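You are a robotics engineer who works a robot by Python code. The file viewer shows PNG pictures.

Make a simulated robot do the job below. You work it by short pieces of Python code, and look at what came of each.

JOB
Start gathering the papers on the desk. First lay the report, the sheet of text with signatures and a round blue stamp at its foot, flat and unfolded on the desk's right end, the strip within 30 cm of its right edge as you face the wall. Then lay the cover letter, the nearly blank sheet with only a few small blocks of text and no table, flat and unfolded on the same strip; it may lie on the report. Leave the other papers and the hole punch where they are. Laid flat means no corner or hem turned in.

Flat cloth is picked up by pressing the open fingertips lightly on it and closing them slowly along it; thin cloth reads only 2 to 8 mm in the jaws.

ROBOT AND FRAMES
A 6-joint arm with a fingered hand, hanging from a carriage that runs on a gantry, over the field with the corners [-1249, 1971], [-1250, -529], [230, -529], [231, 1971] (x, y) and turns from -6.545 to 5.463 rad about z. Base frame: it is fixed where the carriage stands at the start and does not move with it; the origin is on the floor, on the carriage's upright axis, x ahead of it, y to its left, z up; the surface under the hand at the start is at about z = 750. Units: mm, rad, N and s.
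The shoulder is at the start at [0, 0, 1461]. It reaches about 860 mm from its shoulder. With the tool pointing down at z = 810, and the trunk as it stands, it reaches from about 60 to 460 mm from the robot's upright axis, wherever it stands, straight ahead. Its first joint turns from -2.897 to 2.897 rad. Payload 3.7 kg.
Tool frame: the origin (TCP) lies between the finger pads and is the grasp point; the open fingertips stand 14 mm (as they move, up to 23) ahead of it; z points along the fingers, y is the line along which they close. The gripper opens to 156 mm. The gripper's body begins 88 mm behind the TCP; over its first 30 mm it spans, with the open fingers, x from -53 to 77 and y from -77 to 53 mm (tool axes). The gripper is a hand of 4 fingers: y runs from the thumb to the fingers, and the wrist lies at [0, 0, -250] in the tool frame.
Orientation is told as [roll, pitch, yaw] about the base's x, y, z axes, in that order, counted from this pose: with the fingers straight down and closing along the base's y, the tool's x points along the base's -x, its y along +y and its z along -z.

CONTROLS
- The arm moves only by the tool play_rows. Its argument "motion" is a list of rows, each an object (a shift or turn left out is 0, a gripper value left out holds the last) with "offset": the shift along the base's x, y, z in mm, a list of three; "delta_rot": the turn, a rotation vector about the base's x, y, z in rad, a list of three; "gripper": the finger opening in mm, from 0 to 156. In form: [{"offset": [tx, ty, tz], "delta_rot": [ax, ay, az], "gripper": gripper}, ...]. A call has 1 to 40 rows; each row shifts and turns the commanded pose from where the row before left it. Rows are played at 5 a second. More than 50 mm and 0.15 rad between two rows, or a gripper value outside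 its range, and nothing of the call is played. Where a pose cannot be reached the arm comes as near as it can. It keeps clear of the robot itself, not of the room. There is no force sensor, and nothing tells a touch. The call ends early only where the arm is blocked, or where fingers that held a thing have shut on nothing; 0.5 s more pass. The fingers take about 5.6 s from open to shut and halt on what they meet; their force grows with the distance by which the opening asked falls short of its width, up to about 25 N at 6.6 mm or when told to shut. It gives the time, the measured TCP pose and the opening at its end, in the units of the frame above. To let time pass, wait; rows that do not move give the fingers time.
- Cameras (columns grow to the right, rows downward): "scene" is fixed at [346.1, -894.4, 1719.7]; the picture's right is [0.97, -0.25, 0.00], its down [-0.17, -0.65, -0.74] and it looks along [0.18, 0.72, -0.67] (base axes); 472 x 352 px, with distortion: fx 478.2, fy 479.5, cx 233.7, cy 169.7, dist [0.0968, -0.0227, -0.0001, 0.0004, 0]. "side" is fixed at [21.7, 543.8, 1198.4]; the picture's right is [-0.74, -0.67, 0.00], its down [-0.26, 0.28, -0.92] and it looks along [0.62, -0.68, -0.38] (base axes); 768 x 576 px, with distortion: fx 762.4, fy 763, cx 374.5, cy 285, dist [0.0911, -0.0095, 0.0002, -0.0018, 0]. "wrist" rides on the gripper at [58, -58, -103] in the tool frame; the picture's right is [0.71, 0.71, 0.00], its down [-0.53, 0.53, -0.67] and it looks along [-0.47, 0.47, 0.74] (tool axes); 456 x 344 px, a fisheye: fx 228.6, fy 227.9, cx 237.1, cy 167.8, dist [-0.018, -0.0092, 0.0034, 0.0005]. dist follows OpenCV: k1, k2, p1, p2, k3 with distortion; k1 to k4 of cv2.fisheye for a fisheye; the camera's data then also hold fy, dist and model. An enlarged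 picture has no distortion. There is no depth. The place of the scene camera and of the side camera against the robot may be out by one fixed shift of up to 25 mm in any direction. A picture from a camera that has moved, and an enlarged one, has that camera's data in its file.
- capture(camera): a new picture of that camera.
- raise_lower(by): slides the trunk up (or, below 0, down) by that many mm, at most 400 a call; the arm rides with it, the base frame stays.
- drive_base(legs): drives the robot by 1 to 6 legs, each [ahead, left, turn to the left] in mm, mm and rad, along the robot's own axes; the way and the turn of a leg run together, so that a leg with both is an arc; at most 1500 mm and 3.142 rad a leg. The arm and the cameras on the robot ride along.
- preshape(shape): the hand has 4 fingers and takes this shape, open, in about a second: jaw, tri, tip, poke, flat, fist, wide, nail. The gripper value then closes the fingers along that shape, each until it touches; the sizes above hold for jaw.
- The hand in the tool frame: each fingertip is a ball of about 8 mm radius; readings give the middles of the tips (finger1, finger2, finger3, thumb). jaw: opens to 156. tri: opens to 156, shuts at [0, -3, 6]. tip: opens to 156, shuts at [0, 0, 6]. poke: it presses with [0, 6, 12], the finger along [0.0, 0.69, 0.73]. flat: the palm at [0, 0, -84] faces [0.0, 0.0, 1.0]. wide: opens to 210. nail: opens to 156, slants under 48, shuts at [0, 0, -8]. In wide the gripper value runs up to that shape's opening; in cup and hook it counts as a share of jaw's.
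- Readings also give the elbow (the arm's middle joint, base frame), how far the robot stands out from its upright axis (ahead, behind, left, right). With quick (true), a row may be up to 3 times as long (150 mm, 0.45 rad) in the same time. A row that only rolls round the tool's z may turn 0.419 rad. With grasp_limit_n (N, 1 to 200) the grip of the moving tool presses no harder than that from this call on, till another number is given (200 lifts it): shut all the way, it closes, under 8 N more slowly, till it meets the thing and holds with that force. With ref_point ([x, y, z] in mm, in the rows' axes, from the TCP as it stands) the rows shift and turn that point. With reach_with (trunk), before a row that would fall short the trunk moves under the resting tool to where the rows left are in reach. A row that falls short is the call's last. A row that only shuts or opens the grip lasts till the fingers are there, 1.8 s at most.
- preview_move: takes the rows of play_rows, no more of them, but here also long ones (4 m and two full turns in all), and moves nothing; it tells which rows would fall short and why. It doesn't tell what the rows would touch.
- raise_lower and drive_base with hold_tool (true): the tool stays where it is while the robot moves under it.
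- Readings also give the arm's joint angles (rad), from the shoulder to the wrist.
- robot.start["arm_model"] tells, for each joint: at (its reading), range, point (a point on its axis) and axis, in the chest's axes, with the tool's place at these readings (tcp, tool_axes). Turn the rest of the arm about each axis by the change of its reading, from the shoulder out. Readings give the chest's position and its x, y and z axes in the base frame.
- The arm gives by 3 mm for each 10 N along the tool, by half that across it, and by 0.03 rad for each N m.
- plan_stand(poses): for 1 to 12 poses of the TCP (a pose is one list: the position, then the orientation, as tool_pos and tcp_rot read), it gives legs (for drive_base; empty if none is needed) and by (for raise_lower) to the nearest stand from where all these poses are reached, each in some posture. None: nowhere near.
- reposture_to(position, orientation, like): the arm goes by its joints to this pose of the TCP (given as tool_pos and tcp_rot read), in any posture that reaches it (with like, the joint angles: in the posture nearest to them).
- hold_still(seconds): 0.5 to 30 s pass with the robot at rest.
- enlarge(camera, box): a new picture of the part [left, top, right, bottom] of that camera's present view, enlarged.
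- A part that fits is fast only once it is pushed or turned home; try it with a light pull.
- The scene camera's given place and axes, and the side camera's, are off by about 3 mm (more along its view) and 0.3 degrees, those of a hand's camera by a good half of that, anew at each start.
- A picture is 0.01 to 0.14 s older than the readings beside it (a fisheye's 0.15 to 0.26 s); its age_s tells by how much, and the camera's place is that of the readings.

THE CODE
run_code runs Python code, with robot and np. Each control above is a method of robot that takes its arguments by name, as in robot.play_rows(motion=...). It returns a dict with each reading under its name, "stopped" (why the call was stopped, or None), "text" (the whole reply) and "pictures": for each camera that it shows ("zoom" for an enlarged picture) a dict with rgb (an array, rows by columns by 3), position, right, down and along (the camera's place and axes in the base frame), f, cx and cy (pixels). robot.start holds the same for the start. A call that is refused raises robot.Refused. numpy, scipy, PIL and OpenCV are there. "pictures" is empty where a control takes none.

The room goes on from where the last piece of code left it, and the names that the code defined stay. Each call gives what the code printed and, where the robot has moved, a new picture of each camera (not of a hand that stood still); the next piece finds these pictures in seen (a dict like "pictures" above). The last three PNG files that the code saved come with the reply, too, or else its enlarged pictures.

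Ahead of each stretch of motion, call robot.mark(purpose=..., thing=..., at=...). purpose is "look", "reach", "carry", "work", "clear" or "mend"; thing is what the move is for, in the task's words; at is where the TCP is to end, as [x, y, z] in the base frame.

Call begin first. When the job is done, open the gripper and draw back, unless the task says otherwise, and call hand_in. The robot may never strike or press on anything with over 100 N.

Request:
begin()

```text
The code runs in /workdir/runs/start0.
clock: 0.0
tool_pos: [506.2, 18.2, 1057.6]
tcp_rot: [0.0, 0.0, -0.001]
gripper_width: 156.0
shape: jaw
fingertips: [[86.2, 0.5, 6.1], [-0.5, 85.3, 5.5], [-86.5, 0.3, 6.6], [-0.2, -85.8, 6.1]]
joint angles: [-0.035, 0.721, 0.0, 1.276, 0.002, -1.995, -1.538]
elbow: [249.1, 7.5, 1227.9]
trunk travel left (down, up): [-528.0, 151.0]
robot x, y, heading: [-1.0, 1.6, -0.001]
stands out: [601.0, 94.0, 112.0, 94.0]
chest position: [0.8, 0.0, 1461.6]
chest axes: [[1.0, 0.0, 0.0], [0.0, 1.0, 0.0], [0.0, 0.0, 1.0]]
at 0 s; pictures: scene, wrist, side
```

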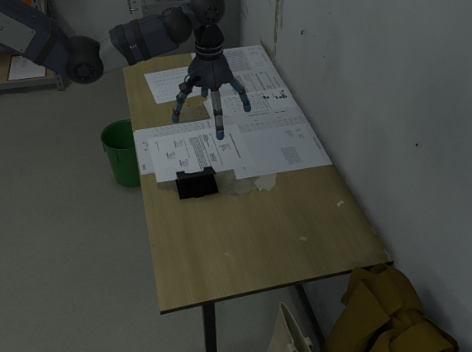

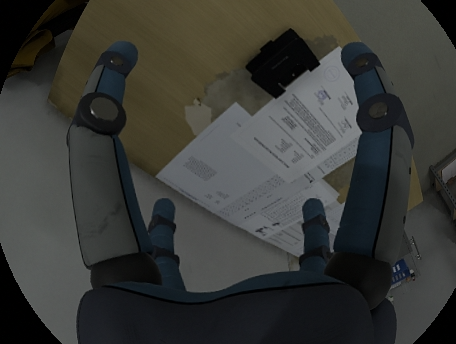

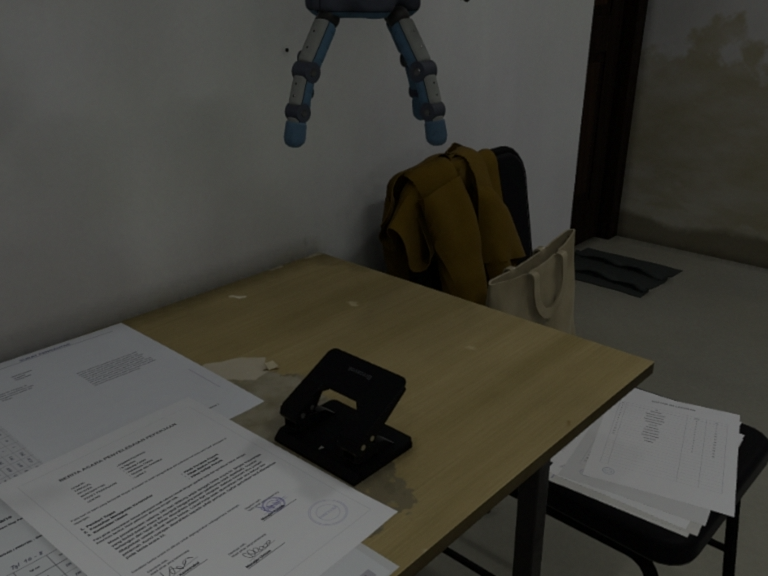

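```python
print(robot.start.keys())
print(robot.start['text'])
print(robot.start['arm_model'])
for k,v in robot.start['pictures'].items():
    print(k,{a:(b if a!='rgb' else b.shape) for a,b in v.items()})
r=robot.enlarge(camera='scene',box=[110,30,350,210])
z1=r['pictures']['zoom']
print({a:(b if a!='rgb' else b.shape) for a,b in z1.items()})
r=robot.enlarge(camera='side',box=[0,300,420,576])
z2=r['pictures']['zoom']
r=robot.enlarge(camera='wrist',box=[140,20,380,260])
z3=r['pictures']['zoom']
```

```text
dict_keys(['stopped', 'text', 'clock', 'tool_pos', 'tcp_rot', 'gripper_width', 'shape', 'fingertips', 'joint angles', 'elbow', 'trunk travel left (down, up)', 'robot x, y, heading', 'stands out', 'chest position', 'chest axes', 'pictures', 'arm_model'])
clock: 0.0
tool_pos: [506.2, 18.2, 1057.6]
tcp_rot: [0.0, 0.0, -0.001]
gripper_width: 156.0
shape: jaw
fingertips: [[86.2, 0.5, 6.1], [-0.5, 85.3, 5.5], [-86.5, 0.3, 6.6], [-0.2, -85.8, 6.1]]
joint angles: [-0.035, 0.721, 0.0, 1.276, 0.002, -1.995, -1.538]
elbow: [249.1, 7.5, 1227.9]
trunk travel left (down, up): [-528.0, 151.0]
robot x, y, heading: [-1.0, 1.6, -0.001]
stands out: [601.0, 94.0, 112.0, 94.0]
chest position: [0.8, 0.0, 1461.6]
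chest axes: [[1.0, 0.0, 0.0], [0.0, 1.0, 0.0], [0.0, 0.0, 1.0]]
{'at': [-0.03438, 0.71995, 0.0, 1.27584, 0.00087, -1.99561, -1.53729], 'range': [[-2.86234, 2.86234], [-1.15192, 2.16421], [0.0, 0.0], [0.03491, 2.56563], [-1.46608, 1.46608], [-2.00713, 2.00713], [-3.00197, 3.00197]], 'point': [[0.0, 0.0, 98.4], [0.0, 0.0, 0.0], [67.1, 2.3, -76.5], [250.0, 8.6, -232.0], [439.7, 15.1, -184.6], [506.3, 17.4, -154.5], [506.3, 17.4, -224.5]], 'axis': [[0.0, 0.0, -1.0], [0.0344, -0.9994, 0.0], [0.0, 0.0, 0.0], [0.0344, -0.9994, 0.0], [0.4121, 0.0142, -0.911], [0.0336, -0.9994, -0.0004], [0.0001, 0.0004, -1.0]], 'slides': [False, False, False, False, False, False, False], 'tcp': [506.4, 17.5, -404.8], 'tool_axes': [[-1.0, -0.0001, -0.0001], [-0.0001, 1.0, 0.0004], [0.0001, 0.0004, -1.0]]}
scene {'position': array([ 346.1, -894.4, 1719.7]), 'right': array([ 0.969 , -0.2472,  0.    ]), 'down': array([-0.1659, -0.65  , -0.7416]), 'along': array([ 0.1834,  0.7186, -0.6709]), 'f': 478.2, 'cx': 233.7, 'cy': 169.7, 'fy': 479.5, 'dist': array([ 0.0968, -0.0227, -0.0001,  0.0004,  0.    ]), 'model': 'radial', 'age_s': 0.052, 'rgb': (352, 472, 3)}
wrist {'position': array([ 448.9,  -41.1, 1160.4]), 'right': array([-0.7066,  0.7076, -0.0012]), 'down': array([0.5262, 0.5265, 0.6678]), 'along': array([ 0.4732,  0.4713, -0.7443]), 'f': 228.6, 'cx': 237.1, 'cy': 167.8, 'fy': 227.9, 'dist': array([-0.018 , -0.0092,  0.0034,  0.0005]), 'model': 'fisheye', 'age_s': 0.238, 'rgb': (344, 456, 3)}
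side {'position': array([  21.7,  543.8, 1198.4]), 'right': array([-0.7387, -0.6741,  0.    ]), 'down': array([-0.257 ,  0.2816, -0.9245]), 'along': array([ 0.6232, -0.6829, -0.3812]), 'f': 762.4, 'cx': 374.5, 'cy': 285.0, 'fy': 763.0, 'dist': array([ 0.0911, -0.0095,  0.0002, -0.0018,  0.    ]), 'model': 'radial', 'age_s': 0.112, 'rgb': (576, 768, 3)}
{'position': array([ 346.1, -894.4, 1719.7]), 'right': array([ 0.969 , -0.2472,  0.    ]), 'down': array([-0.1659, -0.65  , -0.7416]), 'along': array([ 0.1834,  0.7186, -0.6709]), 'f': 940.5, 'cx': 243.2, 'cy': 271.8, 'age_s': 0.052, 'rgb': (351, 472, 3)}
at 0 s; pictures: 002_zoom.png, 003_zoom.png, 004_zoom.png
```

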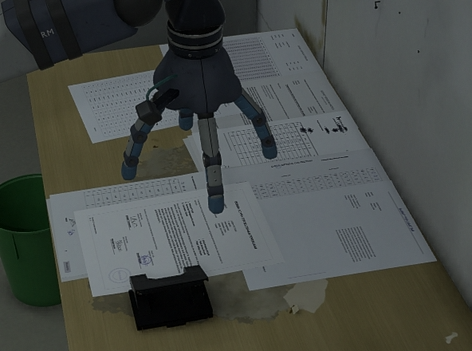

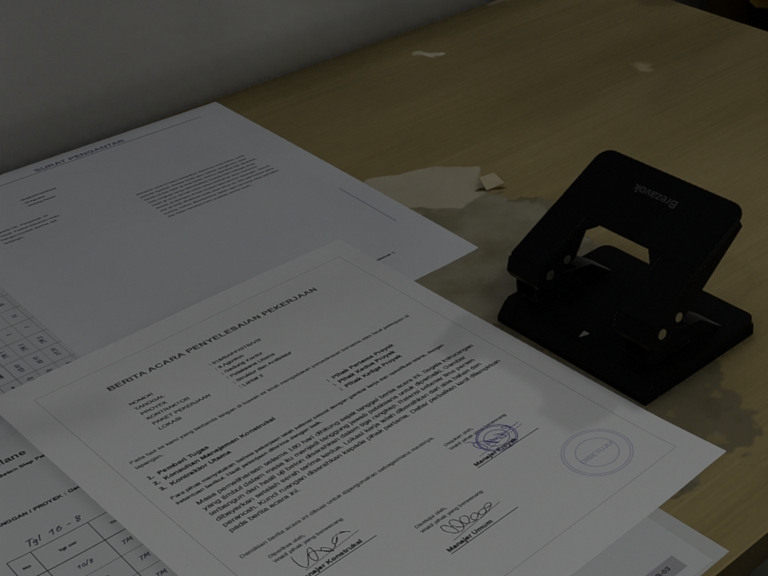

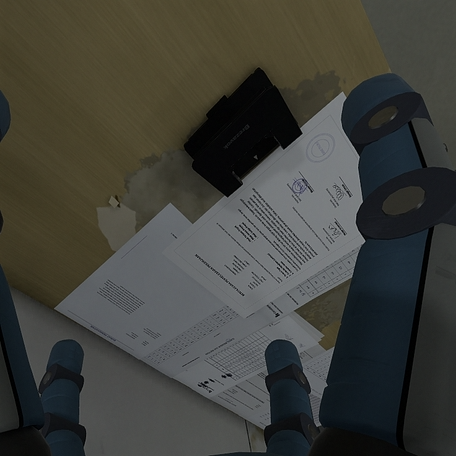

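```python
import cv2
from PIL import Image, ImageDraw
def proj(c,P):
    P=np.asarray(P,float); d=P-np.array(c['position'])
    x=d@np.array(c['right']); y=d@np.array(c['down']); z=d@np.array(c['along'])
    fx=c['f']; fy=c.get('fy',fx); m=c.get('model')
    if m=='fisheye':
        r=np.hypot(x,y); th=np.arctan2(r,z); k=c['dist']
        td=th*(1+k[0]*th**2+k[1]*th**4+k[2]*th**6+k[3]*th**8)
        a=x/np.maximum(r,1e-9)*td; b=y/np.maximum(r,1e-9)*td
    else:
        z=np.where(z>1,z,np.nan)
        a=x/z;b=y/z
        if m=='radial':
            k1,k2,p1,p2,k3=c['dist']; r2=a*a+b*b; s=1+k1*r2+k2*r2**2+k3*r2**3
            a,b=a*s+2*p1*a*b+p2*(r2+2*a*a), b*s+p1*(r2+2*b*b)+2*p2*a*b
    return np.stack([fx*a+c['cx'],fy*b+c['cy']],-1)
def ray(c,u,v):
    fx=c['f']; fy=c.get('fy',fx); m=c.get('model')
    K=np.array([[fx,0,c['cx']],[0,fy,c['cy']],[0,0,1.]])
    p=np.array([[[u,v]]],float)
    if m=='fisheye': a,b=cv2.fisheye.undistortPoints(p,K,np.array(c['dist'],float))[0,0]
    elif m=='radial': a,b=cv2.undistortPoints(p,K,np.array(c['dist'],float))[0,0]
    else: a,b=(u-c['cx'])/fx,(v-c['cy'])/fy
    d=a*np.array(c['right'])+b*np.array(c['down'])+np.array(c['along'])
    return np.array(c['position'],float),d/np.linalg.norm(d)
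def onz(c,u,v,z=750):
    o,d=ray(c,u,v); return o+d*(z-o[2])/d[2]
def tri(obs):
    A=np.zeros((3,3));b=np.zeros(3);R=[]
    for c,u,v in obs:
        o,d=ray(c,u,v);M=np.eye(3)-np.outer(d,d);A+=M;b+=M@o;R.append((o,M))
    p=np.linalg.solve(A,b); return p,[round(float(np.linalg.norm(M@(p-o))),1) for o,M in R]
def bright(im,g=1.7):
    return np.clip(im.astype(float)*g,0,255).astype(np.uint8)
def ortho(cs,x0,x1,y0,y1,z=750,s=1.0,grid=50,g=1.7):
    # picture up = +x, picture right = -y
    if isinstance(cs,dict): cs=[cs]
    H=int((x1-x0)*s);W=int((y1-y0)*s)
    X,Y=np.meshgrid(x1-np.arange(H)/s,y1-np.arange(W)/s,indexing='ij')
    out=np.zeros((H,W,3),np.uint8)
    for c in cs:
        uv=np.nan_to_num(proj(c,np.stack([X,Y,np.full_like(X,z)],-1)),nan=-10).astype(np.float32)
        im=cv2.remap(c['rgb'],uv[...,0],uv[...,1],cv2.INTER_CUBIC)
        h,w=c['rgb'].shape[:2]
        m=(uv[...,0]>1)&(uv[...,0]<w-2)&(uv[...,1]>1)&(uv[...,1]<h-2)
        out[m]=im[m]
    I=Image.fromarray(bright(out,g)); D=ImageDraw.Draw(I,'RGBA')
    if grid:
        for x in range(int(np.ceil(x0/grid))*grid,int(x1)+1,grid):
            D.line([(0,(x1-x)*s),(W,(x1-x)*s)],fill=(255,0,0,60)); D.text((2,(x1-x)*s),str(x),fill=(255,255,0,255))
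        for y in range(int(np.ceil(y0/grid))*grid,int(y1)+1,grid):
            D.line([((y1-y)*s,0),((y1-y)*s,H)],fill=(255,0,0,60)); D.text(((y1-y)*s+2,2),str(y),fill=(255,255,0,255))
    return I
def zoom(cam,box): return robot.enlarge(camera=cam,box=[int(b) for b in box])['pictures']['zoom']
def scene_tiles():
    T=[]
    for t in range(30,320,68):
        for l in range(105,400,95):
            T.append(zoom('scene',[l,t,l+106,t+79]))
    return T
T0=scene_tiles()
S0=robot.start['pictures']
ortho(T0,200,950,-450,950,s=0.9).save('o_scene.png')
ortho([S0['side'],z2],200,950,-450,450,s=1.2).save('o_side.png')
ortho([S0['wrist'],z3],200,950,-450,450,s=1.2).save('o_wrist.png')
```

```text
Traceback (most recent call last):
  File "code2", line 63, in <module>
    T0=scene_tiles()
  File "code2", line 61, in scene_tiles
    T.append(zoom('scene',[l,t,l+106,t+79]))
             ~~~~^^^^^^^^^^^^^^^^^^^^^^^^^^
  File "code2", line 56, in zoom
    def zoom(cam,box): return robot.enlarge(camera=cam,box=[int(b) for b in box])['pictures']['zoom']
                              ~~~~~~~~~~~~~^^^^^^^^^^^^^^^^^^^^^^^^^^^^^^^^^^^^^^
Refused: 496 is not a number from 0 to 472
at 0 s; pictures: 005_zoom.png, 006_zoom.png, 007_zoom.png
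```

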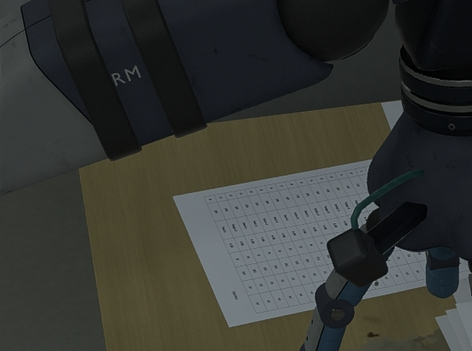

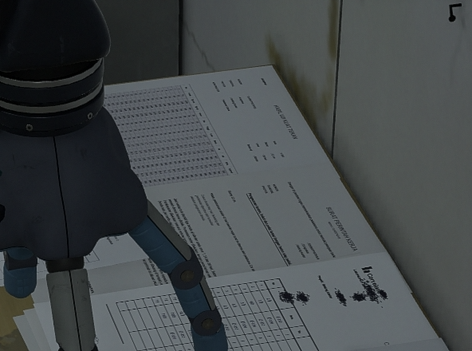

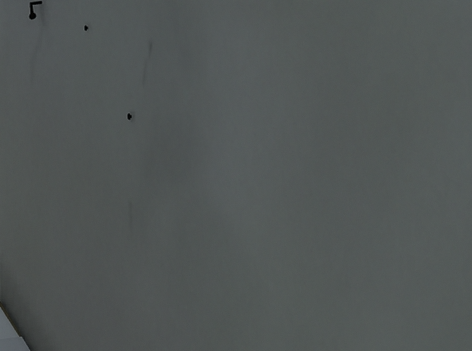

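```python
def scene_tiles(rows=range(30,260,68),cols=range(105,300,95)):
    T=[]
    for t in rows:
        for l in cols:
            T.append(zoom('scene',[l,t,l+112,t+84]))
    return T
T0=scene_tiles()
S0=robot.start['pictures']
ortho(T0,200,950,-550,950,s=0.9).save('o_scene.png')
ortho([S0['side'],z2],200,950,-550,450,s=1.2).save('o_side.png')
ortho([S0['wrist'],z3],200,950,-550,450,s=1.2).save('o_wrist.png')
```

```text
at 0 s; pictures: o_scene.png, o_side.png, o_wrist.png
```

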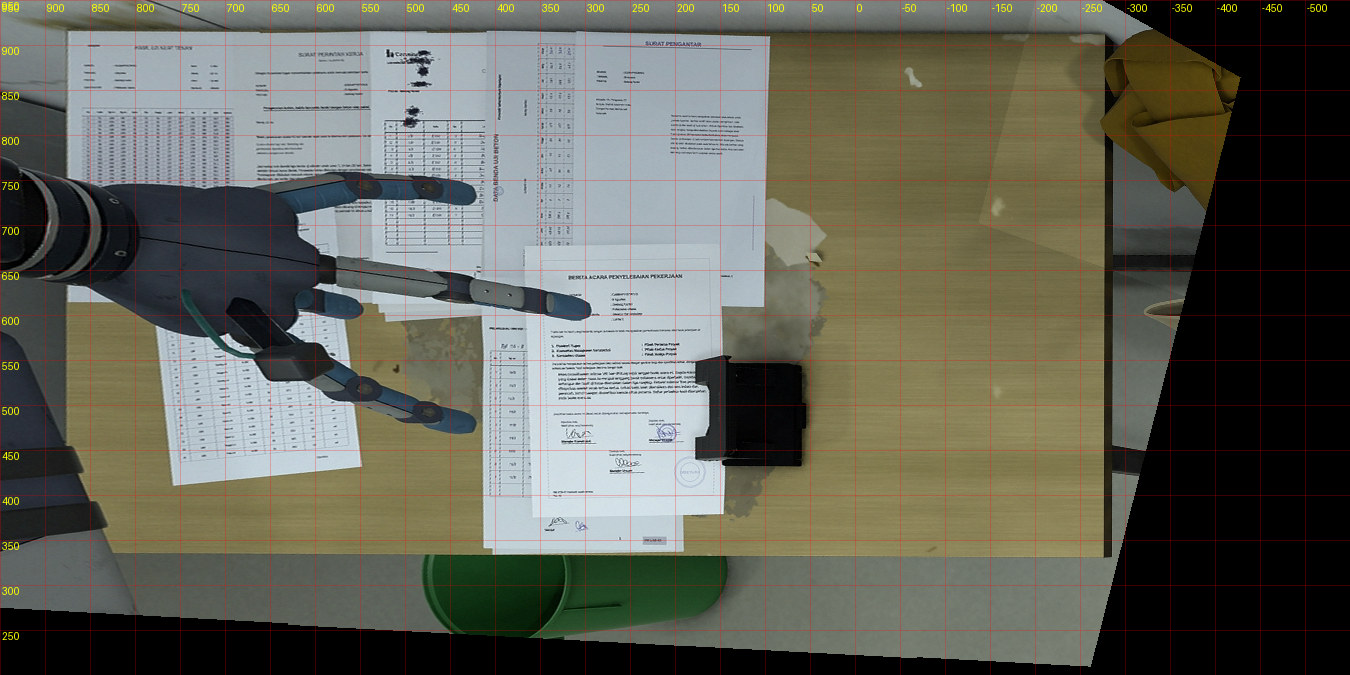

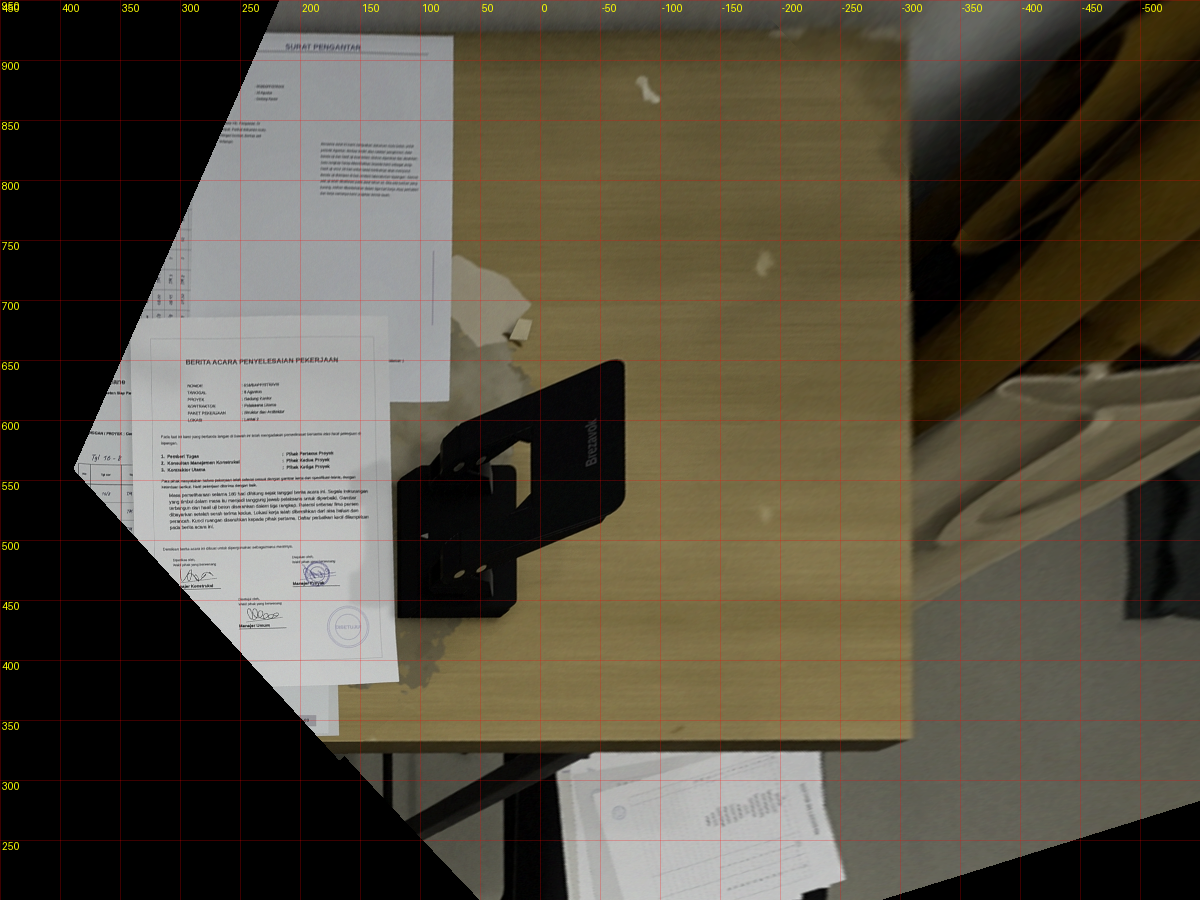

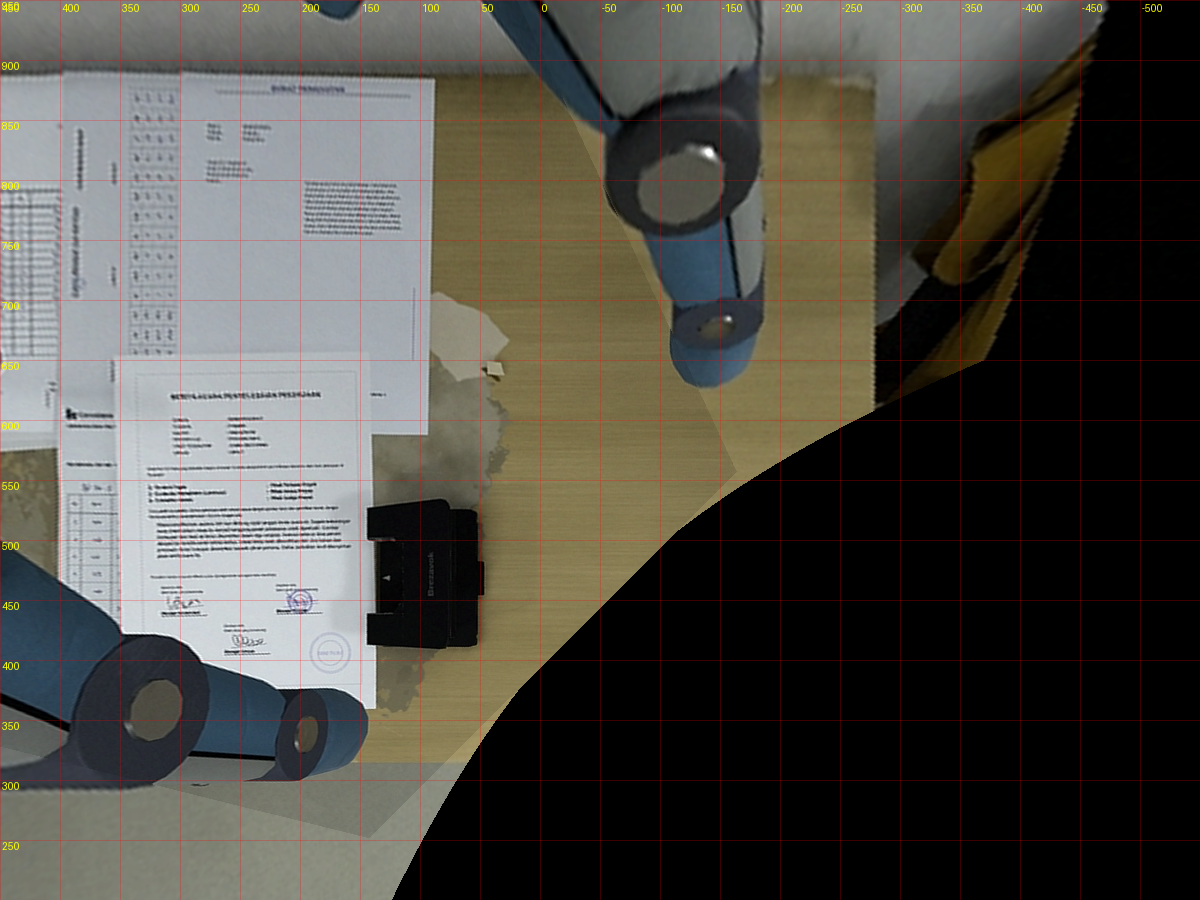

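```python
def savez(c,name,g=1.8): Image.fromarray(bright(c['rgb'],g)).save(name)
za=zoom('side',[290,470,430,575]); savez(za,'a.png')
zb=zoom('side',[150,350,290,455]); savez(zb,'b.png')
zc=zoom('scene',[128,120,228,205]); savez(zc,'c.png')
```

```text
at 0 s; pictures: a.png, b.png, c.png
```

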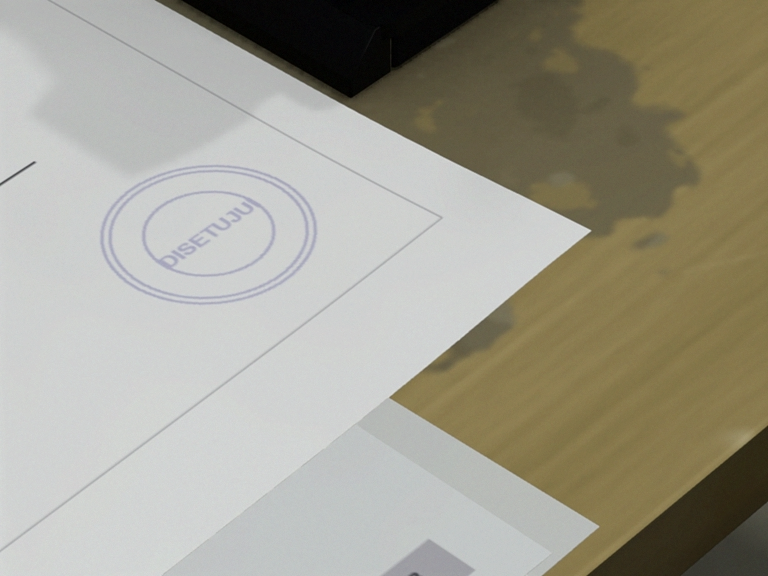

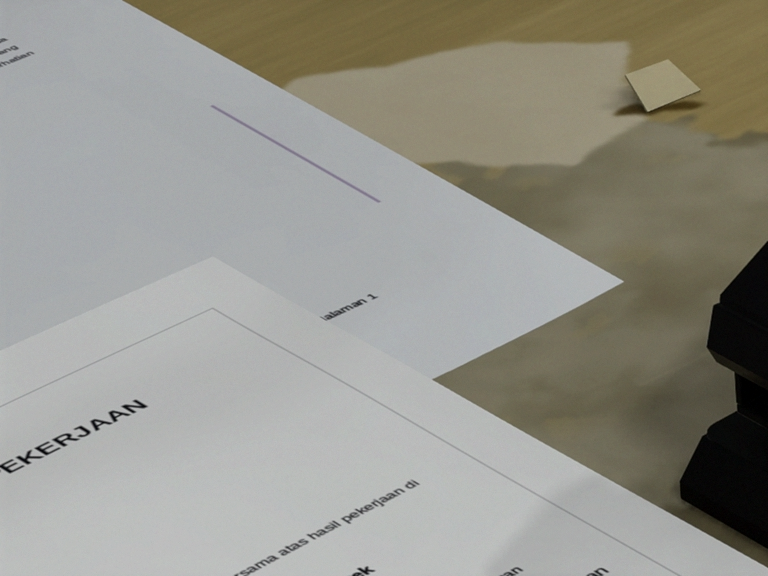

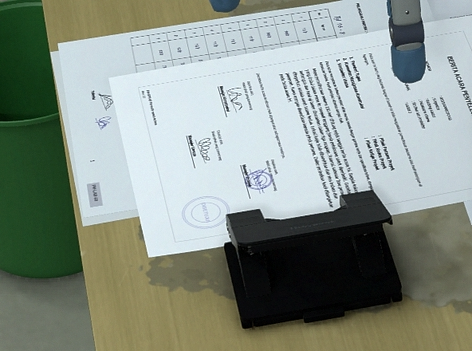

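```python
from scipy.spatial.transform import Rotation as Rot
R0=np.diag([-1.,1,-1])
def toolR(r): return Rot.from_euler('xyz',r['tcp_rot']).as_matrix()@R0
def tips(r): return np.array(r['tool_pos'])+np.array(r['fingertips'])@toolR(r).T
tp=tips(robot.start); print(tp)
def mark_img(c,P,name,rad=8,g=2.2,sc=2):
    I=Image.fromarray(bright(c['rgb'],g)); I=I.resize((I.width*sc,I.height*sc),Image.LANCZOS); D=ImageDraw.Draw(I)
    for p in P:
        u,v=(proj(c,p)+.5)*sc-.5; rr=rad*c['f']/((p-c['position'])@c['along'])*sc
        D.ellipse([u-rr,v-rr,u+rr,v+rr],outline=(255,0,0))
    I.save(name)
zs=zoom('scene',[160,70,260,145]); mark_img(zs,tp,'a.png')
zd=zoom('side',[275,40,455,175]); mark_img(zd,tp,'b.png')
ze=zoom('side',[260,330,420,490]); savez(ze,'c.png',3.5)
```

```text
[[ 420.0005431    18.78619974 1051.5       ]
 [ 506.78529974  103.49945735 1052.1       ]
 [ 592.70025675   18.41349986 1051.        ]
 [ 506.31419991  -67.6001571  1051.5       ]]
at 0 s; pictures: a.png, b.png, c.png
```

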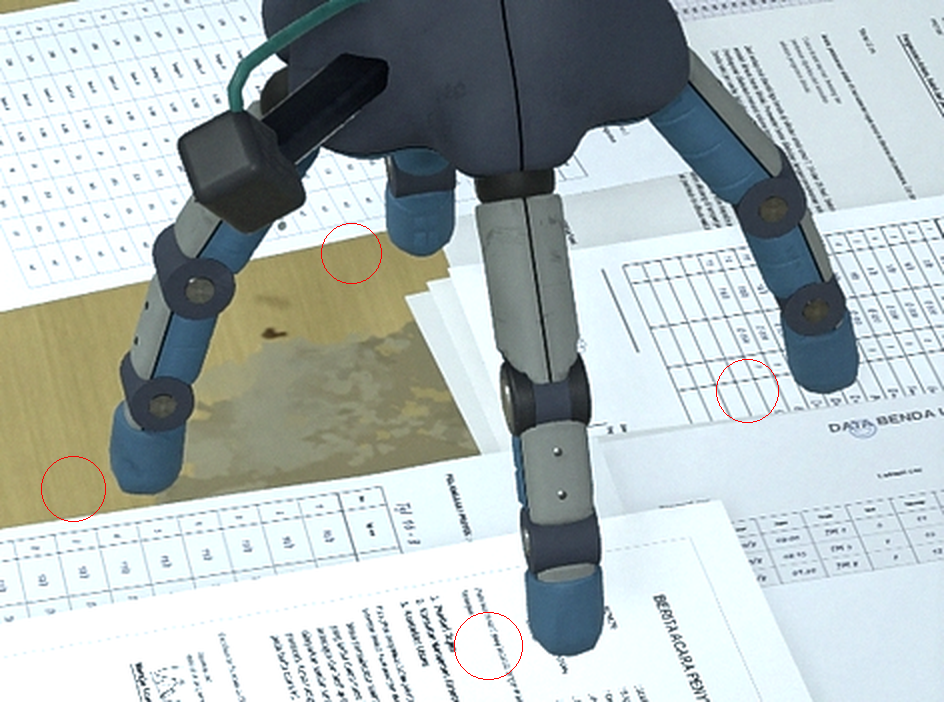

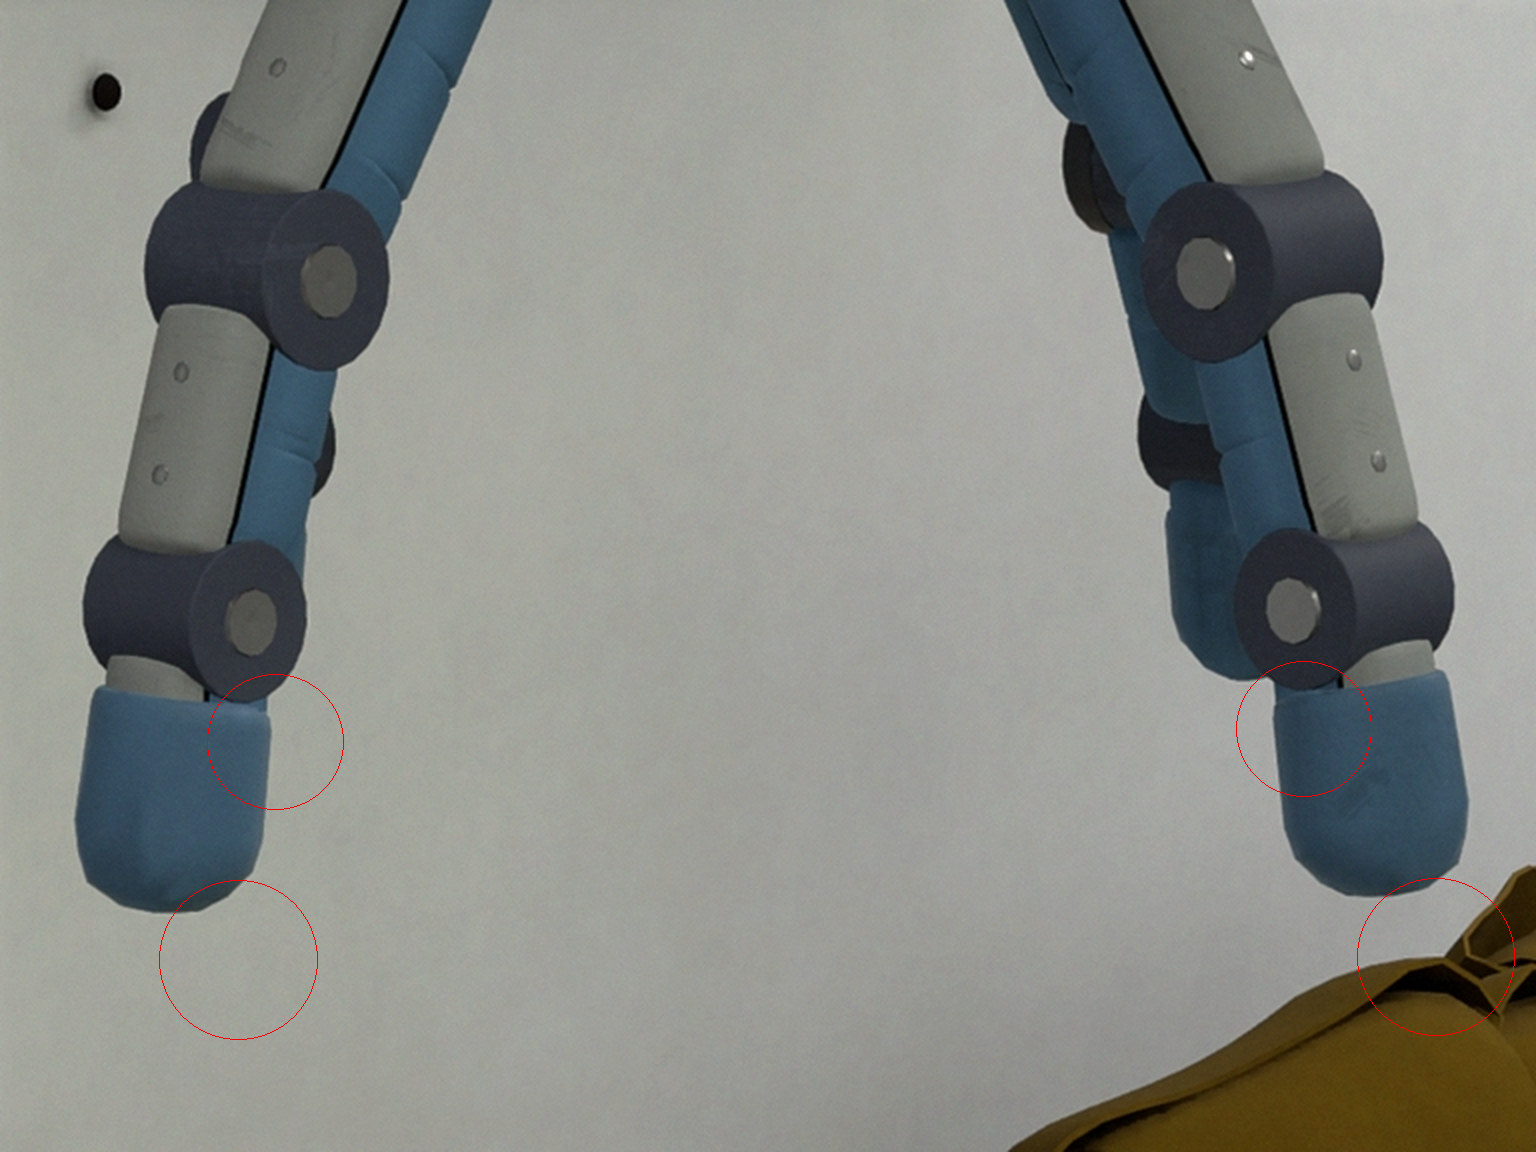

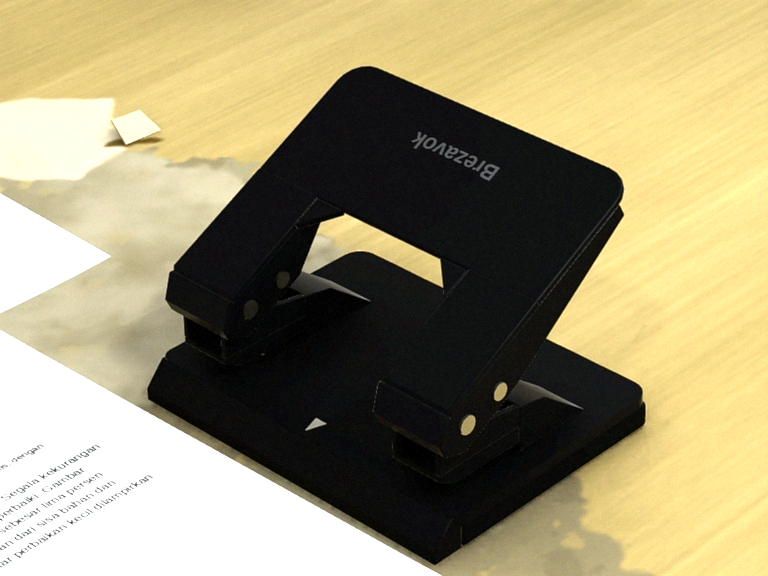

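```python
from scipy.optimize import least_squares
def adj(c,p):
    c=dict(c); R=Rot.from_rotvec(p[3:6]).as_matrix()
    c['position']=np.array(c['position'])+p[:3]
    for k in('right','down','along'): c[k]=R@np.array(c[k])
    return c
h=lambda u,v:((u+.5)/2-.5,(v+.5)/2-.5)
known=[('scene',zs,tp[0],h(147,464)),('scene',zs,tp[1],h(420,228)),('scene',zs,tp[2],h(823,362)),('scene',zs,tp[3],h(565,622)),
       ('side',zd,tp[1],h(170,832)),('side',zd,tp[0],h(1376,816)),('side',zd,tp[3],h(1250,610))]
feat={'rBR':[('side',za,(591,231)),('scene',zc,(149,258)),('wrist',z3,(343,91))],
 'rTR':[('side',zb,(214,257)),('wrist',z3,(163,252)),('scene',z1,(282,258))],
 'lBR':[('side',zb,(623,282)),('wrist',z3,(170,202)),('scene',z1,(249,290))],
 'lTR':[('side',z2,(216,102)),('wrist',z3,(55,308)),('scene',z1,(437,261))],
 'rTL':[('wrist',z3,(245,318)),('scene',zs,h(722,501))],
 'stamp':[('side',za,(209,234)),('scene',zc,(205,213)),('wrist',z3,(321,148))],
 'rBL':[('scene',zc,(109,77))],
 'deskFR':[('side',S0['side'],(654,362)),('scene',S0['scene'],(160,311))],
 'deskBR':[('side',S0['side'],(323,253)),('scene',S0['scene'],(393,260)),('wrist',S0['wrist'],(48,99))]}
names=list(feat); ci={'scene':0,'side':1,'wrist':2}
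def res(v):
    sh=v[:3]; P=v[3:21].reshape(3,6).copy(); r=[sh/20,P[:2,:3].ravel()/3,P[:2,3:].ravel()/.005,P[2,:3]/1.7,P[2,3:]/.003]
    P[:2,:3]+=sh; z=v[21]; F=v[22:].reshape(-1,2)
    def e(n,c,X,uv,s):
        c2=adj(c,P[ci[n]]); return (proj(c2,X)-uv)/c['f']*np.linalg.norm(X-c['position'])/s
    for n,c,X,uv in known: r.append(e(n,c,X,uv,.8))
    for k,f in zip(names,F):
        for n,c,uv in feat[k]: r.append(e(n,c,np.r_[f,z-(2 if k.startswith('desk') else 0)],uv,2.5 if k.startswith('desk') else .8))
    return np.concatenate(r)
v0=np.r_[np.zeros(21),750,np.concatenate([onz(feat[k][0][1],*feat[k][0][2])[:2] for k in names])]
s=least_squares(res,v0,x_scale='jac'); v=s.x
np.set_printoptions(precision=3,suppress=True,linewidth=160)
CP=v[3:21].reshape(3,6).copy(); CP[:2,:3]+=v[:3]
print(CP,v[21],s.cost); F=dict(zip(names,v[22:].reshape(-1,2))); print(F)
print(np.linalg.norm(F['rBR']-F['rTR']),np.linalg.norm(F['lBR']-F['lTR']),np.linalg.norm(F['rTL']-F['rTR']))
def cal(n,c): return adj(c,CP[ci[n]])
print('punch top',tri([(cal('side',ze),358,68),(cal('scene',zc),391,218)]),tri([(cal('side',ze),620,180),(cal('scene',zc),236,240)]))
print(robot.plan_stand(poses=[[508,305,765,0,0,0],[508,305,1000,0,0,0],[508,-80,765,0,0,0],[508,-150,980,0,0,0]])['text'])
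print(robot.plan_stand(poses=[[508,305,765,0,0,0],[738,140,765,0,0,0],[700,-200,765,0,0,0],[508,-80,765,0,0,0]])['text'])
```

```text
[[-10.878   5.53  -10.03    0.001   0.005   0.004]
 [ -9.562   1.462 -12.278   0.004  -0.004  -0.001]
 [ -1.252   0.573   2.398   0.     -0.002  -0.001]] 754.5017074817407 34.50514017080183
{'rBR': array([359.732, 137.462]), 'rTR': array([652.83 , 146.097]), 'lBR': array([586.571,  94.735]), 'lTR': array([881.36 ,  89.306]), 'rTL': array([651.796, 355.592]), 'stamp': array([405.14 , 175.983]), 'rBL': array([355.859, 348.428]), 'deskFR': array([ 314.144, -275.645]), 'deskBR': array([ 881.675, -277.025])}
293.2253284742596 294.83902506608416 209.4975282553023
punch top (array([517.292,  57.352, 827.121]), [0.7, 0.7]) (array([415.833,  60.564, 829.455]), [0.9, 0.9])
legs: None
by: None
legs: None
by: None
at 0 s; pictures: scene, wrist, side
```

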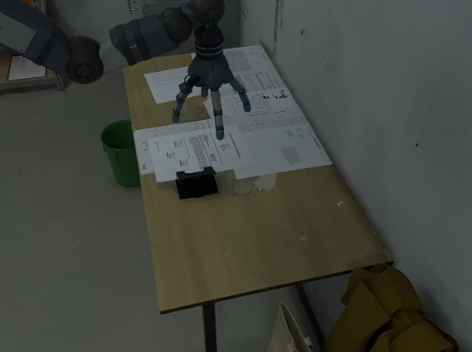

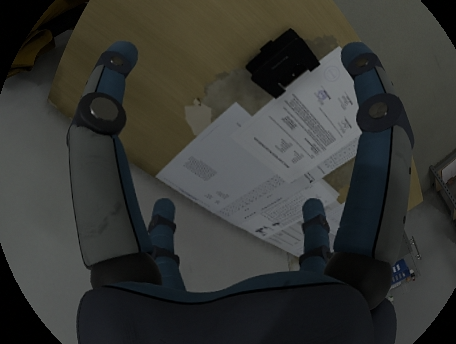

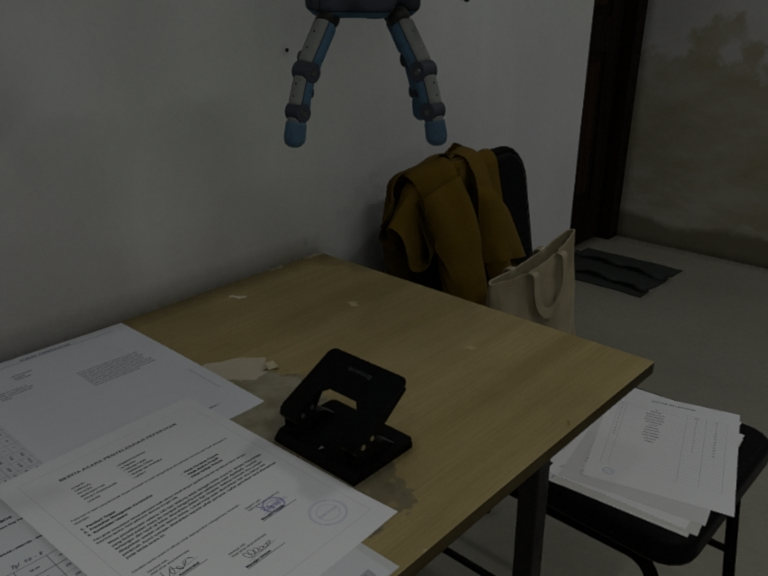

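```python
AM=robot.start['arm_model']; q0=np.array(AM['at']); RG=np.array(AM['range']); act=[0,1,3,4,5,6]
def fk(q):
    R=np.eye(3); t=np.zeros(3)
    for i in act:
        a=np.array(AM['axis'][i]); a=a/np.linalg.norm(a); p=np.array(AM['point'][i])
        Ri=Rot.from_rotvec(a*(q[i]-q0[i])).as_matrix()
        t=t+R@(p-Ri@p); R=R@Ri
    return R@np.array(AM['tcp'])+t, R@np.array(AM['tool_axes']).T
def ik(P,Rt,chest,q=None):
    q=(q0 if q is None else q).copy()
    def f(v):
        qq=q.copy(); qq[act]=v; p,R=fk(qq)
        return np.r_[p+chest-P,200*Rot.from_matrix(R@Rt.T).as_rotvec()]
    s=least_squares(f,np.clip(q[act],RG[act,0]+1e-3,RG[act,1]-1e-3),bounds=(RG[act,0],RG[act,1]))
    q[act]=s.x; return q,float(np.linalg.norm(s.fun))
def RT(rx=0,ry=0,rz=0): return Rot.from_euler('xyz',[rx,ry,rz]).as_matrix()@R0
for r_ in (200,250,300,350,400,450,500,550):
    ok=[z for z in range(600,1200,10) if ik(np.array([r_,0,z]),R0,np.array([0,0,1461.6]))[1]<1]
    print(r_,min(ok),max(ok))
for ps in ([[505,305,765,0,0,0]],[[505,305,765,0,0,0],[505,-80,765,0,0,0]],[[505,305,765,0,0,0],[505,-80,765,0,0,0],[505,100,950,0,0,0]],[[738,140,765,0,0,0],[700,-200,765,0,0,0]]):
    print(robot.plan_stand(poses=ps)['text'])
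```

```text
200 640 950
250 660 950
300 680 950
350 720 960
400 760 980
450 800 1010
500 870 1050
550 950 1120
legs: [[150.0, 75.0, 0.0]]
by: -200.0
legs: [[150.0, 75.0, 0.0]]
by: -200.0
legs: None
by: None
legs: [[227.1, 0.0, 0.0]]
by: -300.0
at 0 s; pictures: scene, wrist, side
```

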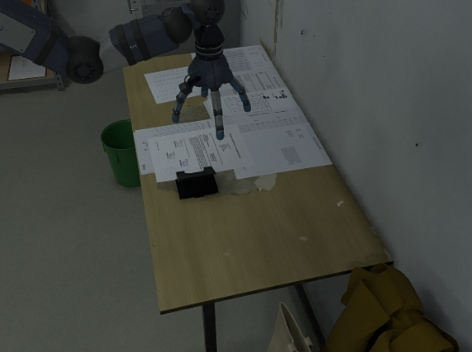

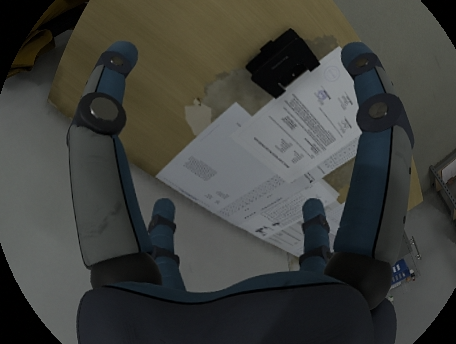

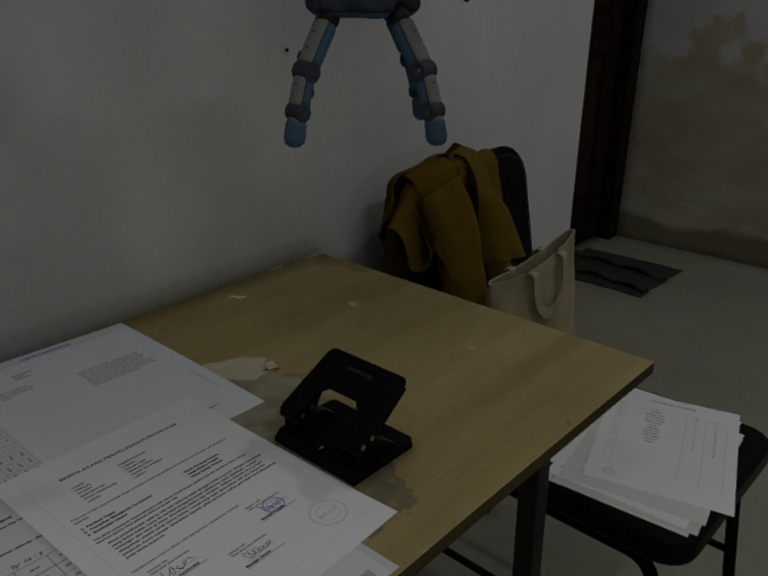

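```python
cur={'p':np.array(robot.start['tool_pos']),'R':toolR(robot.start),'g':156.}
def brief(r):
    print({k:r[k] for k in ('stopped','clock','tool_pos','tcp_rot','gripper_width','fingertips','joint angles','chest position') if k in r})
def rows_for(poses):
    rows=[];p=cur['p'];R=cur['R']
    for P,Rt,g in poses:
        row={'offset':[float(a) for a in np.array(P)-p],'delta_rot':[float(a) for a in Rot.from_matrix(Rt@R.T).as_rotvec()]}
        if g is not None: row['gripper']=float(g)
        rows.append(row);p=np.array(P,float);R=Rt
    return rows
def line(P,Rt,n,g=None,ease=True,start=None):
    p0,Ra,g0=start or (cur['p'],cur['R'],cur['g']); rv=Rot.from_matrix(Rt@Ra.T).as_rotvec(); out=[]
    for i in range(1,n+1):
        t=i/n; s=(3*t*t-2*t**3) if ease else t
        out.append((p0+(np.array(P)-p0)*s,Rot.from_rotvec(rv*s).as_matrix()@Ra,None if g is None else g0+(g-g0)*t))
    return out
def play(poses,**k):
    global last
    r=robot.play_rows(motion=rows_for(poses),**k); last=r
    if r['stopped']:
        print(r['text']); cur['p']=np.array(r['tool_pos']); cur['R']=toolR(r)
    else:
        cur['p']=np.array(poses[-1][0],float); cur['R']=poses[-1][1]; brief(r)
    gs=[g for _,_,g in poses if g is not None]
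    if gs: cur['g']=gs[-1]
    return r
path=line([498,150,935],R0,12,g=95)
print(robot.preview_move(motion=rows_for(path))['text'])
robot.mark(purpose='reach',thing='the report',at=[504,300,766])
r=robot.preshape(shape='tip'); brief(r)
r=play(path)
```

```text
every row is in reach
fingertips at the last pose, as now bent (base frame): [[412.0, 149.0, 928.0], [498.0, 235.0, 928.0], [584.0, 149.0, 928.0], [498.0, 63.0, 928.0]]
{'stopped': None, 'clock': 0.9, 'tool_pos': [506.2, 18.2, 1057.7], 'tcp_rot': [0.0, 0.0, -0.001], 'gripper_width': 156.1, 'fingertips': [[110.4, 0.3, -8.2], [-0.5, 85.3, 5.5], [-109.7, -0.8, -8.1], [-0.2, -85.8, 6.1]], 'joint angles': [-0.035, 0.721, 0.0, 1.276, 0.002, -1.995, -1.538], 'chest position': [0.8, 0.0, 1461.6]}
{'stopped': None, 'clock': 3.8, 'tool_pos': [498.2, 150.4, 934.6], 'tcp_rot': [0.0, 0.0, -0.001], 'gripper_width': 98.5, 'fingertips': [[112.9, 0.4, -8.8], [-0.2, 56.6, 6.0], [-113.6, -0.5, -9.0], [-0.1, -57.8, 5.8]], 'joint angles': [-0.291, 0.754, 0.0, 0.747, -0.002, -1.501, -1.278], 'chest position': [0.8, 0.0, 1461.6]}
at 4 s; pictures: scene, wrist, side
```

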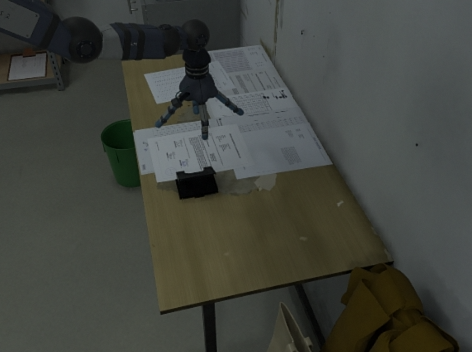

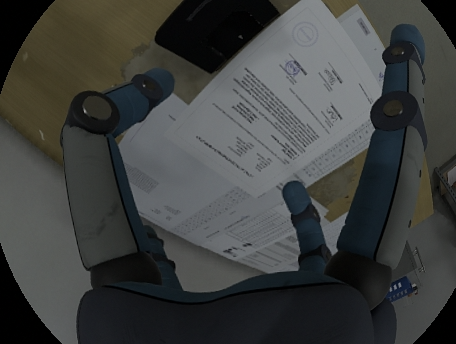

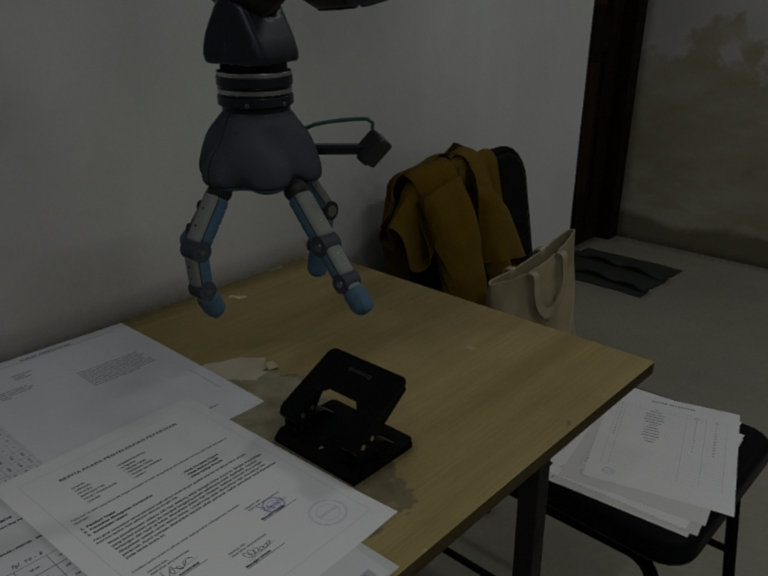

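```python
W1=seen['wrist']; w1a=zoom('wrist',[150,0,400,210]); R1=last
r=robot.drive_base(legs=[[225,125,0]],hold_tool=True); print(r['text']); last=r
w1b=zoom('wrist',[150,0,400,210])
ortho([cal('wrist',W1),cal('wrist',w1a)],280,920,0,500,z=753,s=1.6).save('a.png')
savez(w1a,'b.png')
```

```text
clock: 9.4
tool_pos: [500.4, 149.9, 934.4]
tcp_rot: [0.0, 0.0, -0.002]
gripper_width: 93.9
shape: tip
fingertips: [[111.8, 0.5, -8.9], [0.6, 55.4, 6.2], [-112.4, -0.2, -9.0], [0.2, -54.3, 6.5]]
joint angles: [-0.089, -0.061, 0.0, 2.005, 0.002, -1.944, -1.482]
elbow: [237.5, 124.6, 1120.1]
trunk travel left (down, up): [-528.0, 151.0]
robot x, y, heading: [227.6, 125.6, -0.002]
stands out: [397.0, 94.0, 108.0, 94.0]
chest position: [226.9, 124.8, 1460.9]
chest axes: [[1.0, -0.0015, 0.0], [0.0015, 1.0, 0.0002], [0.0, -0.0002, 1.0]]
at 9 s; pictures: scene, wrist, side, a.png, b.png
```

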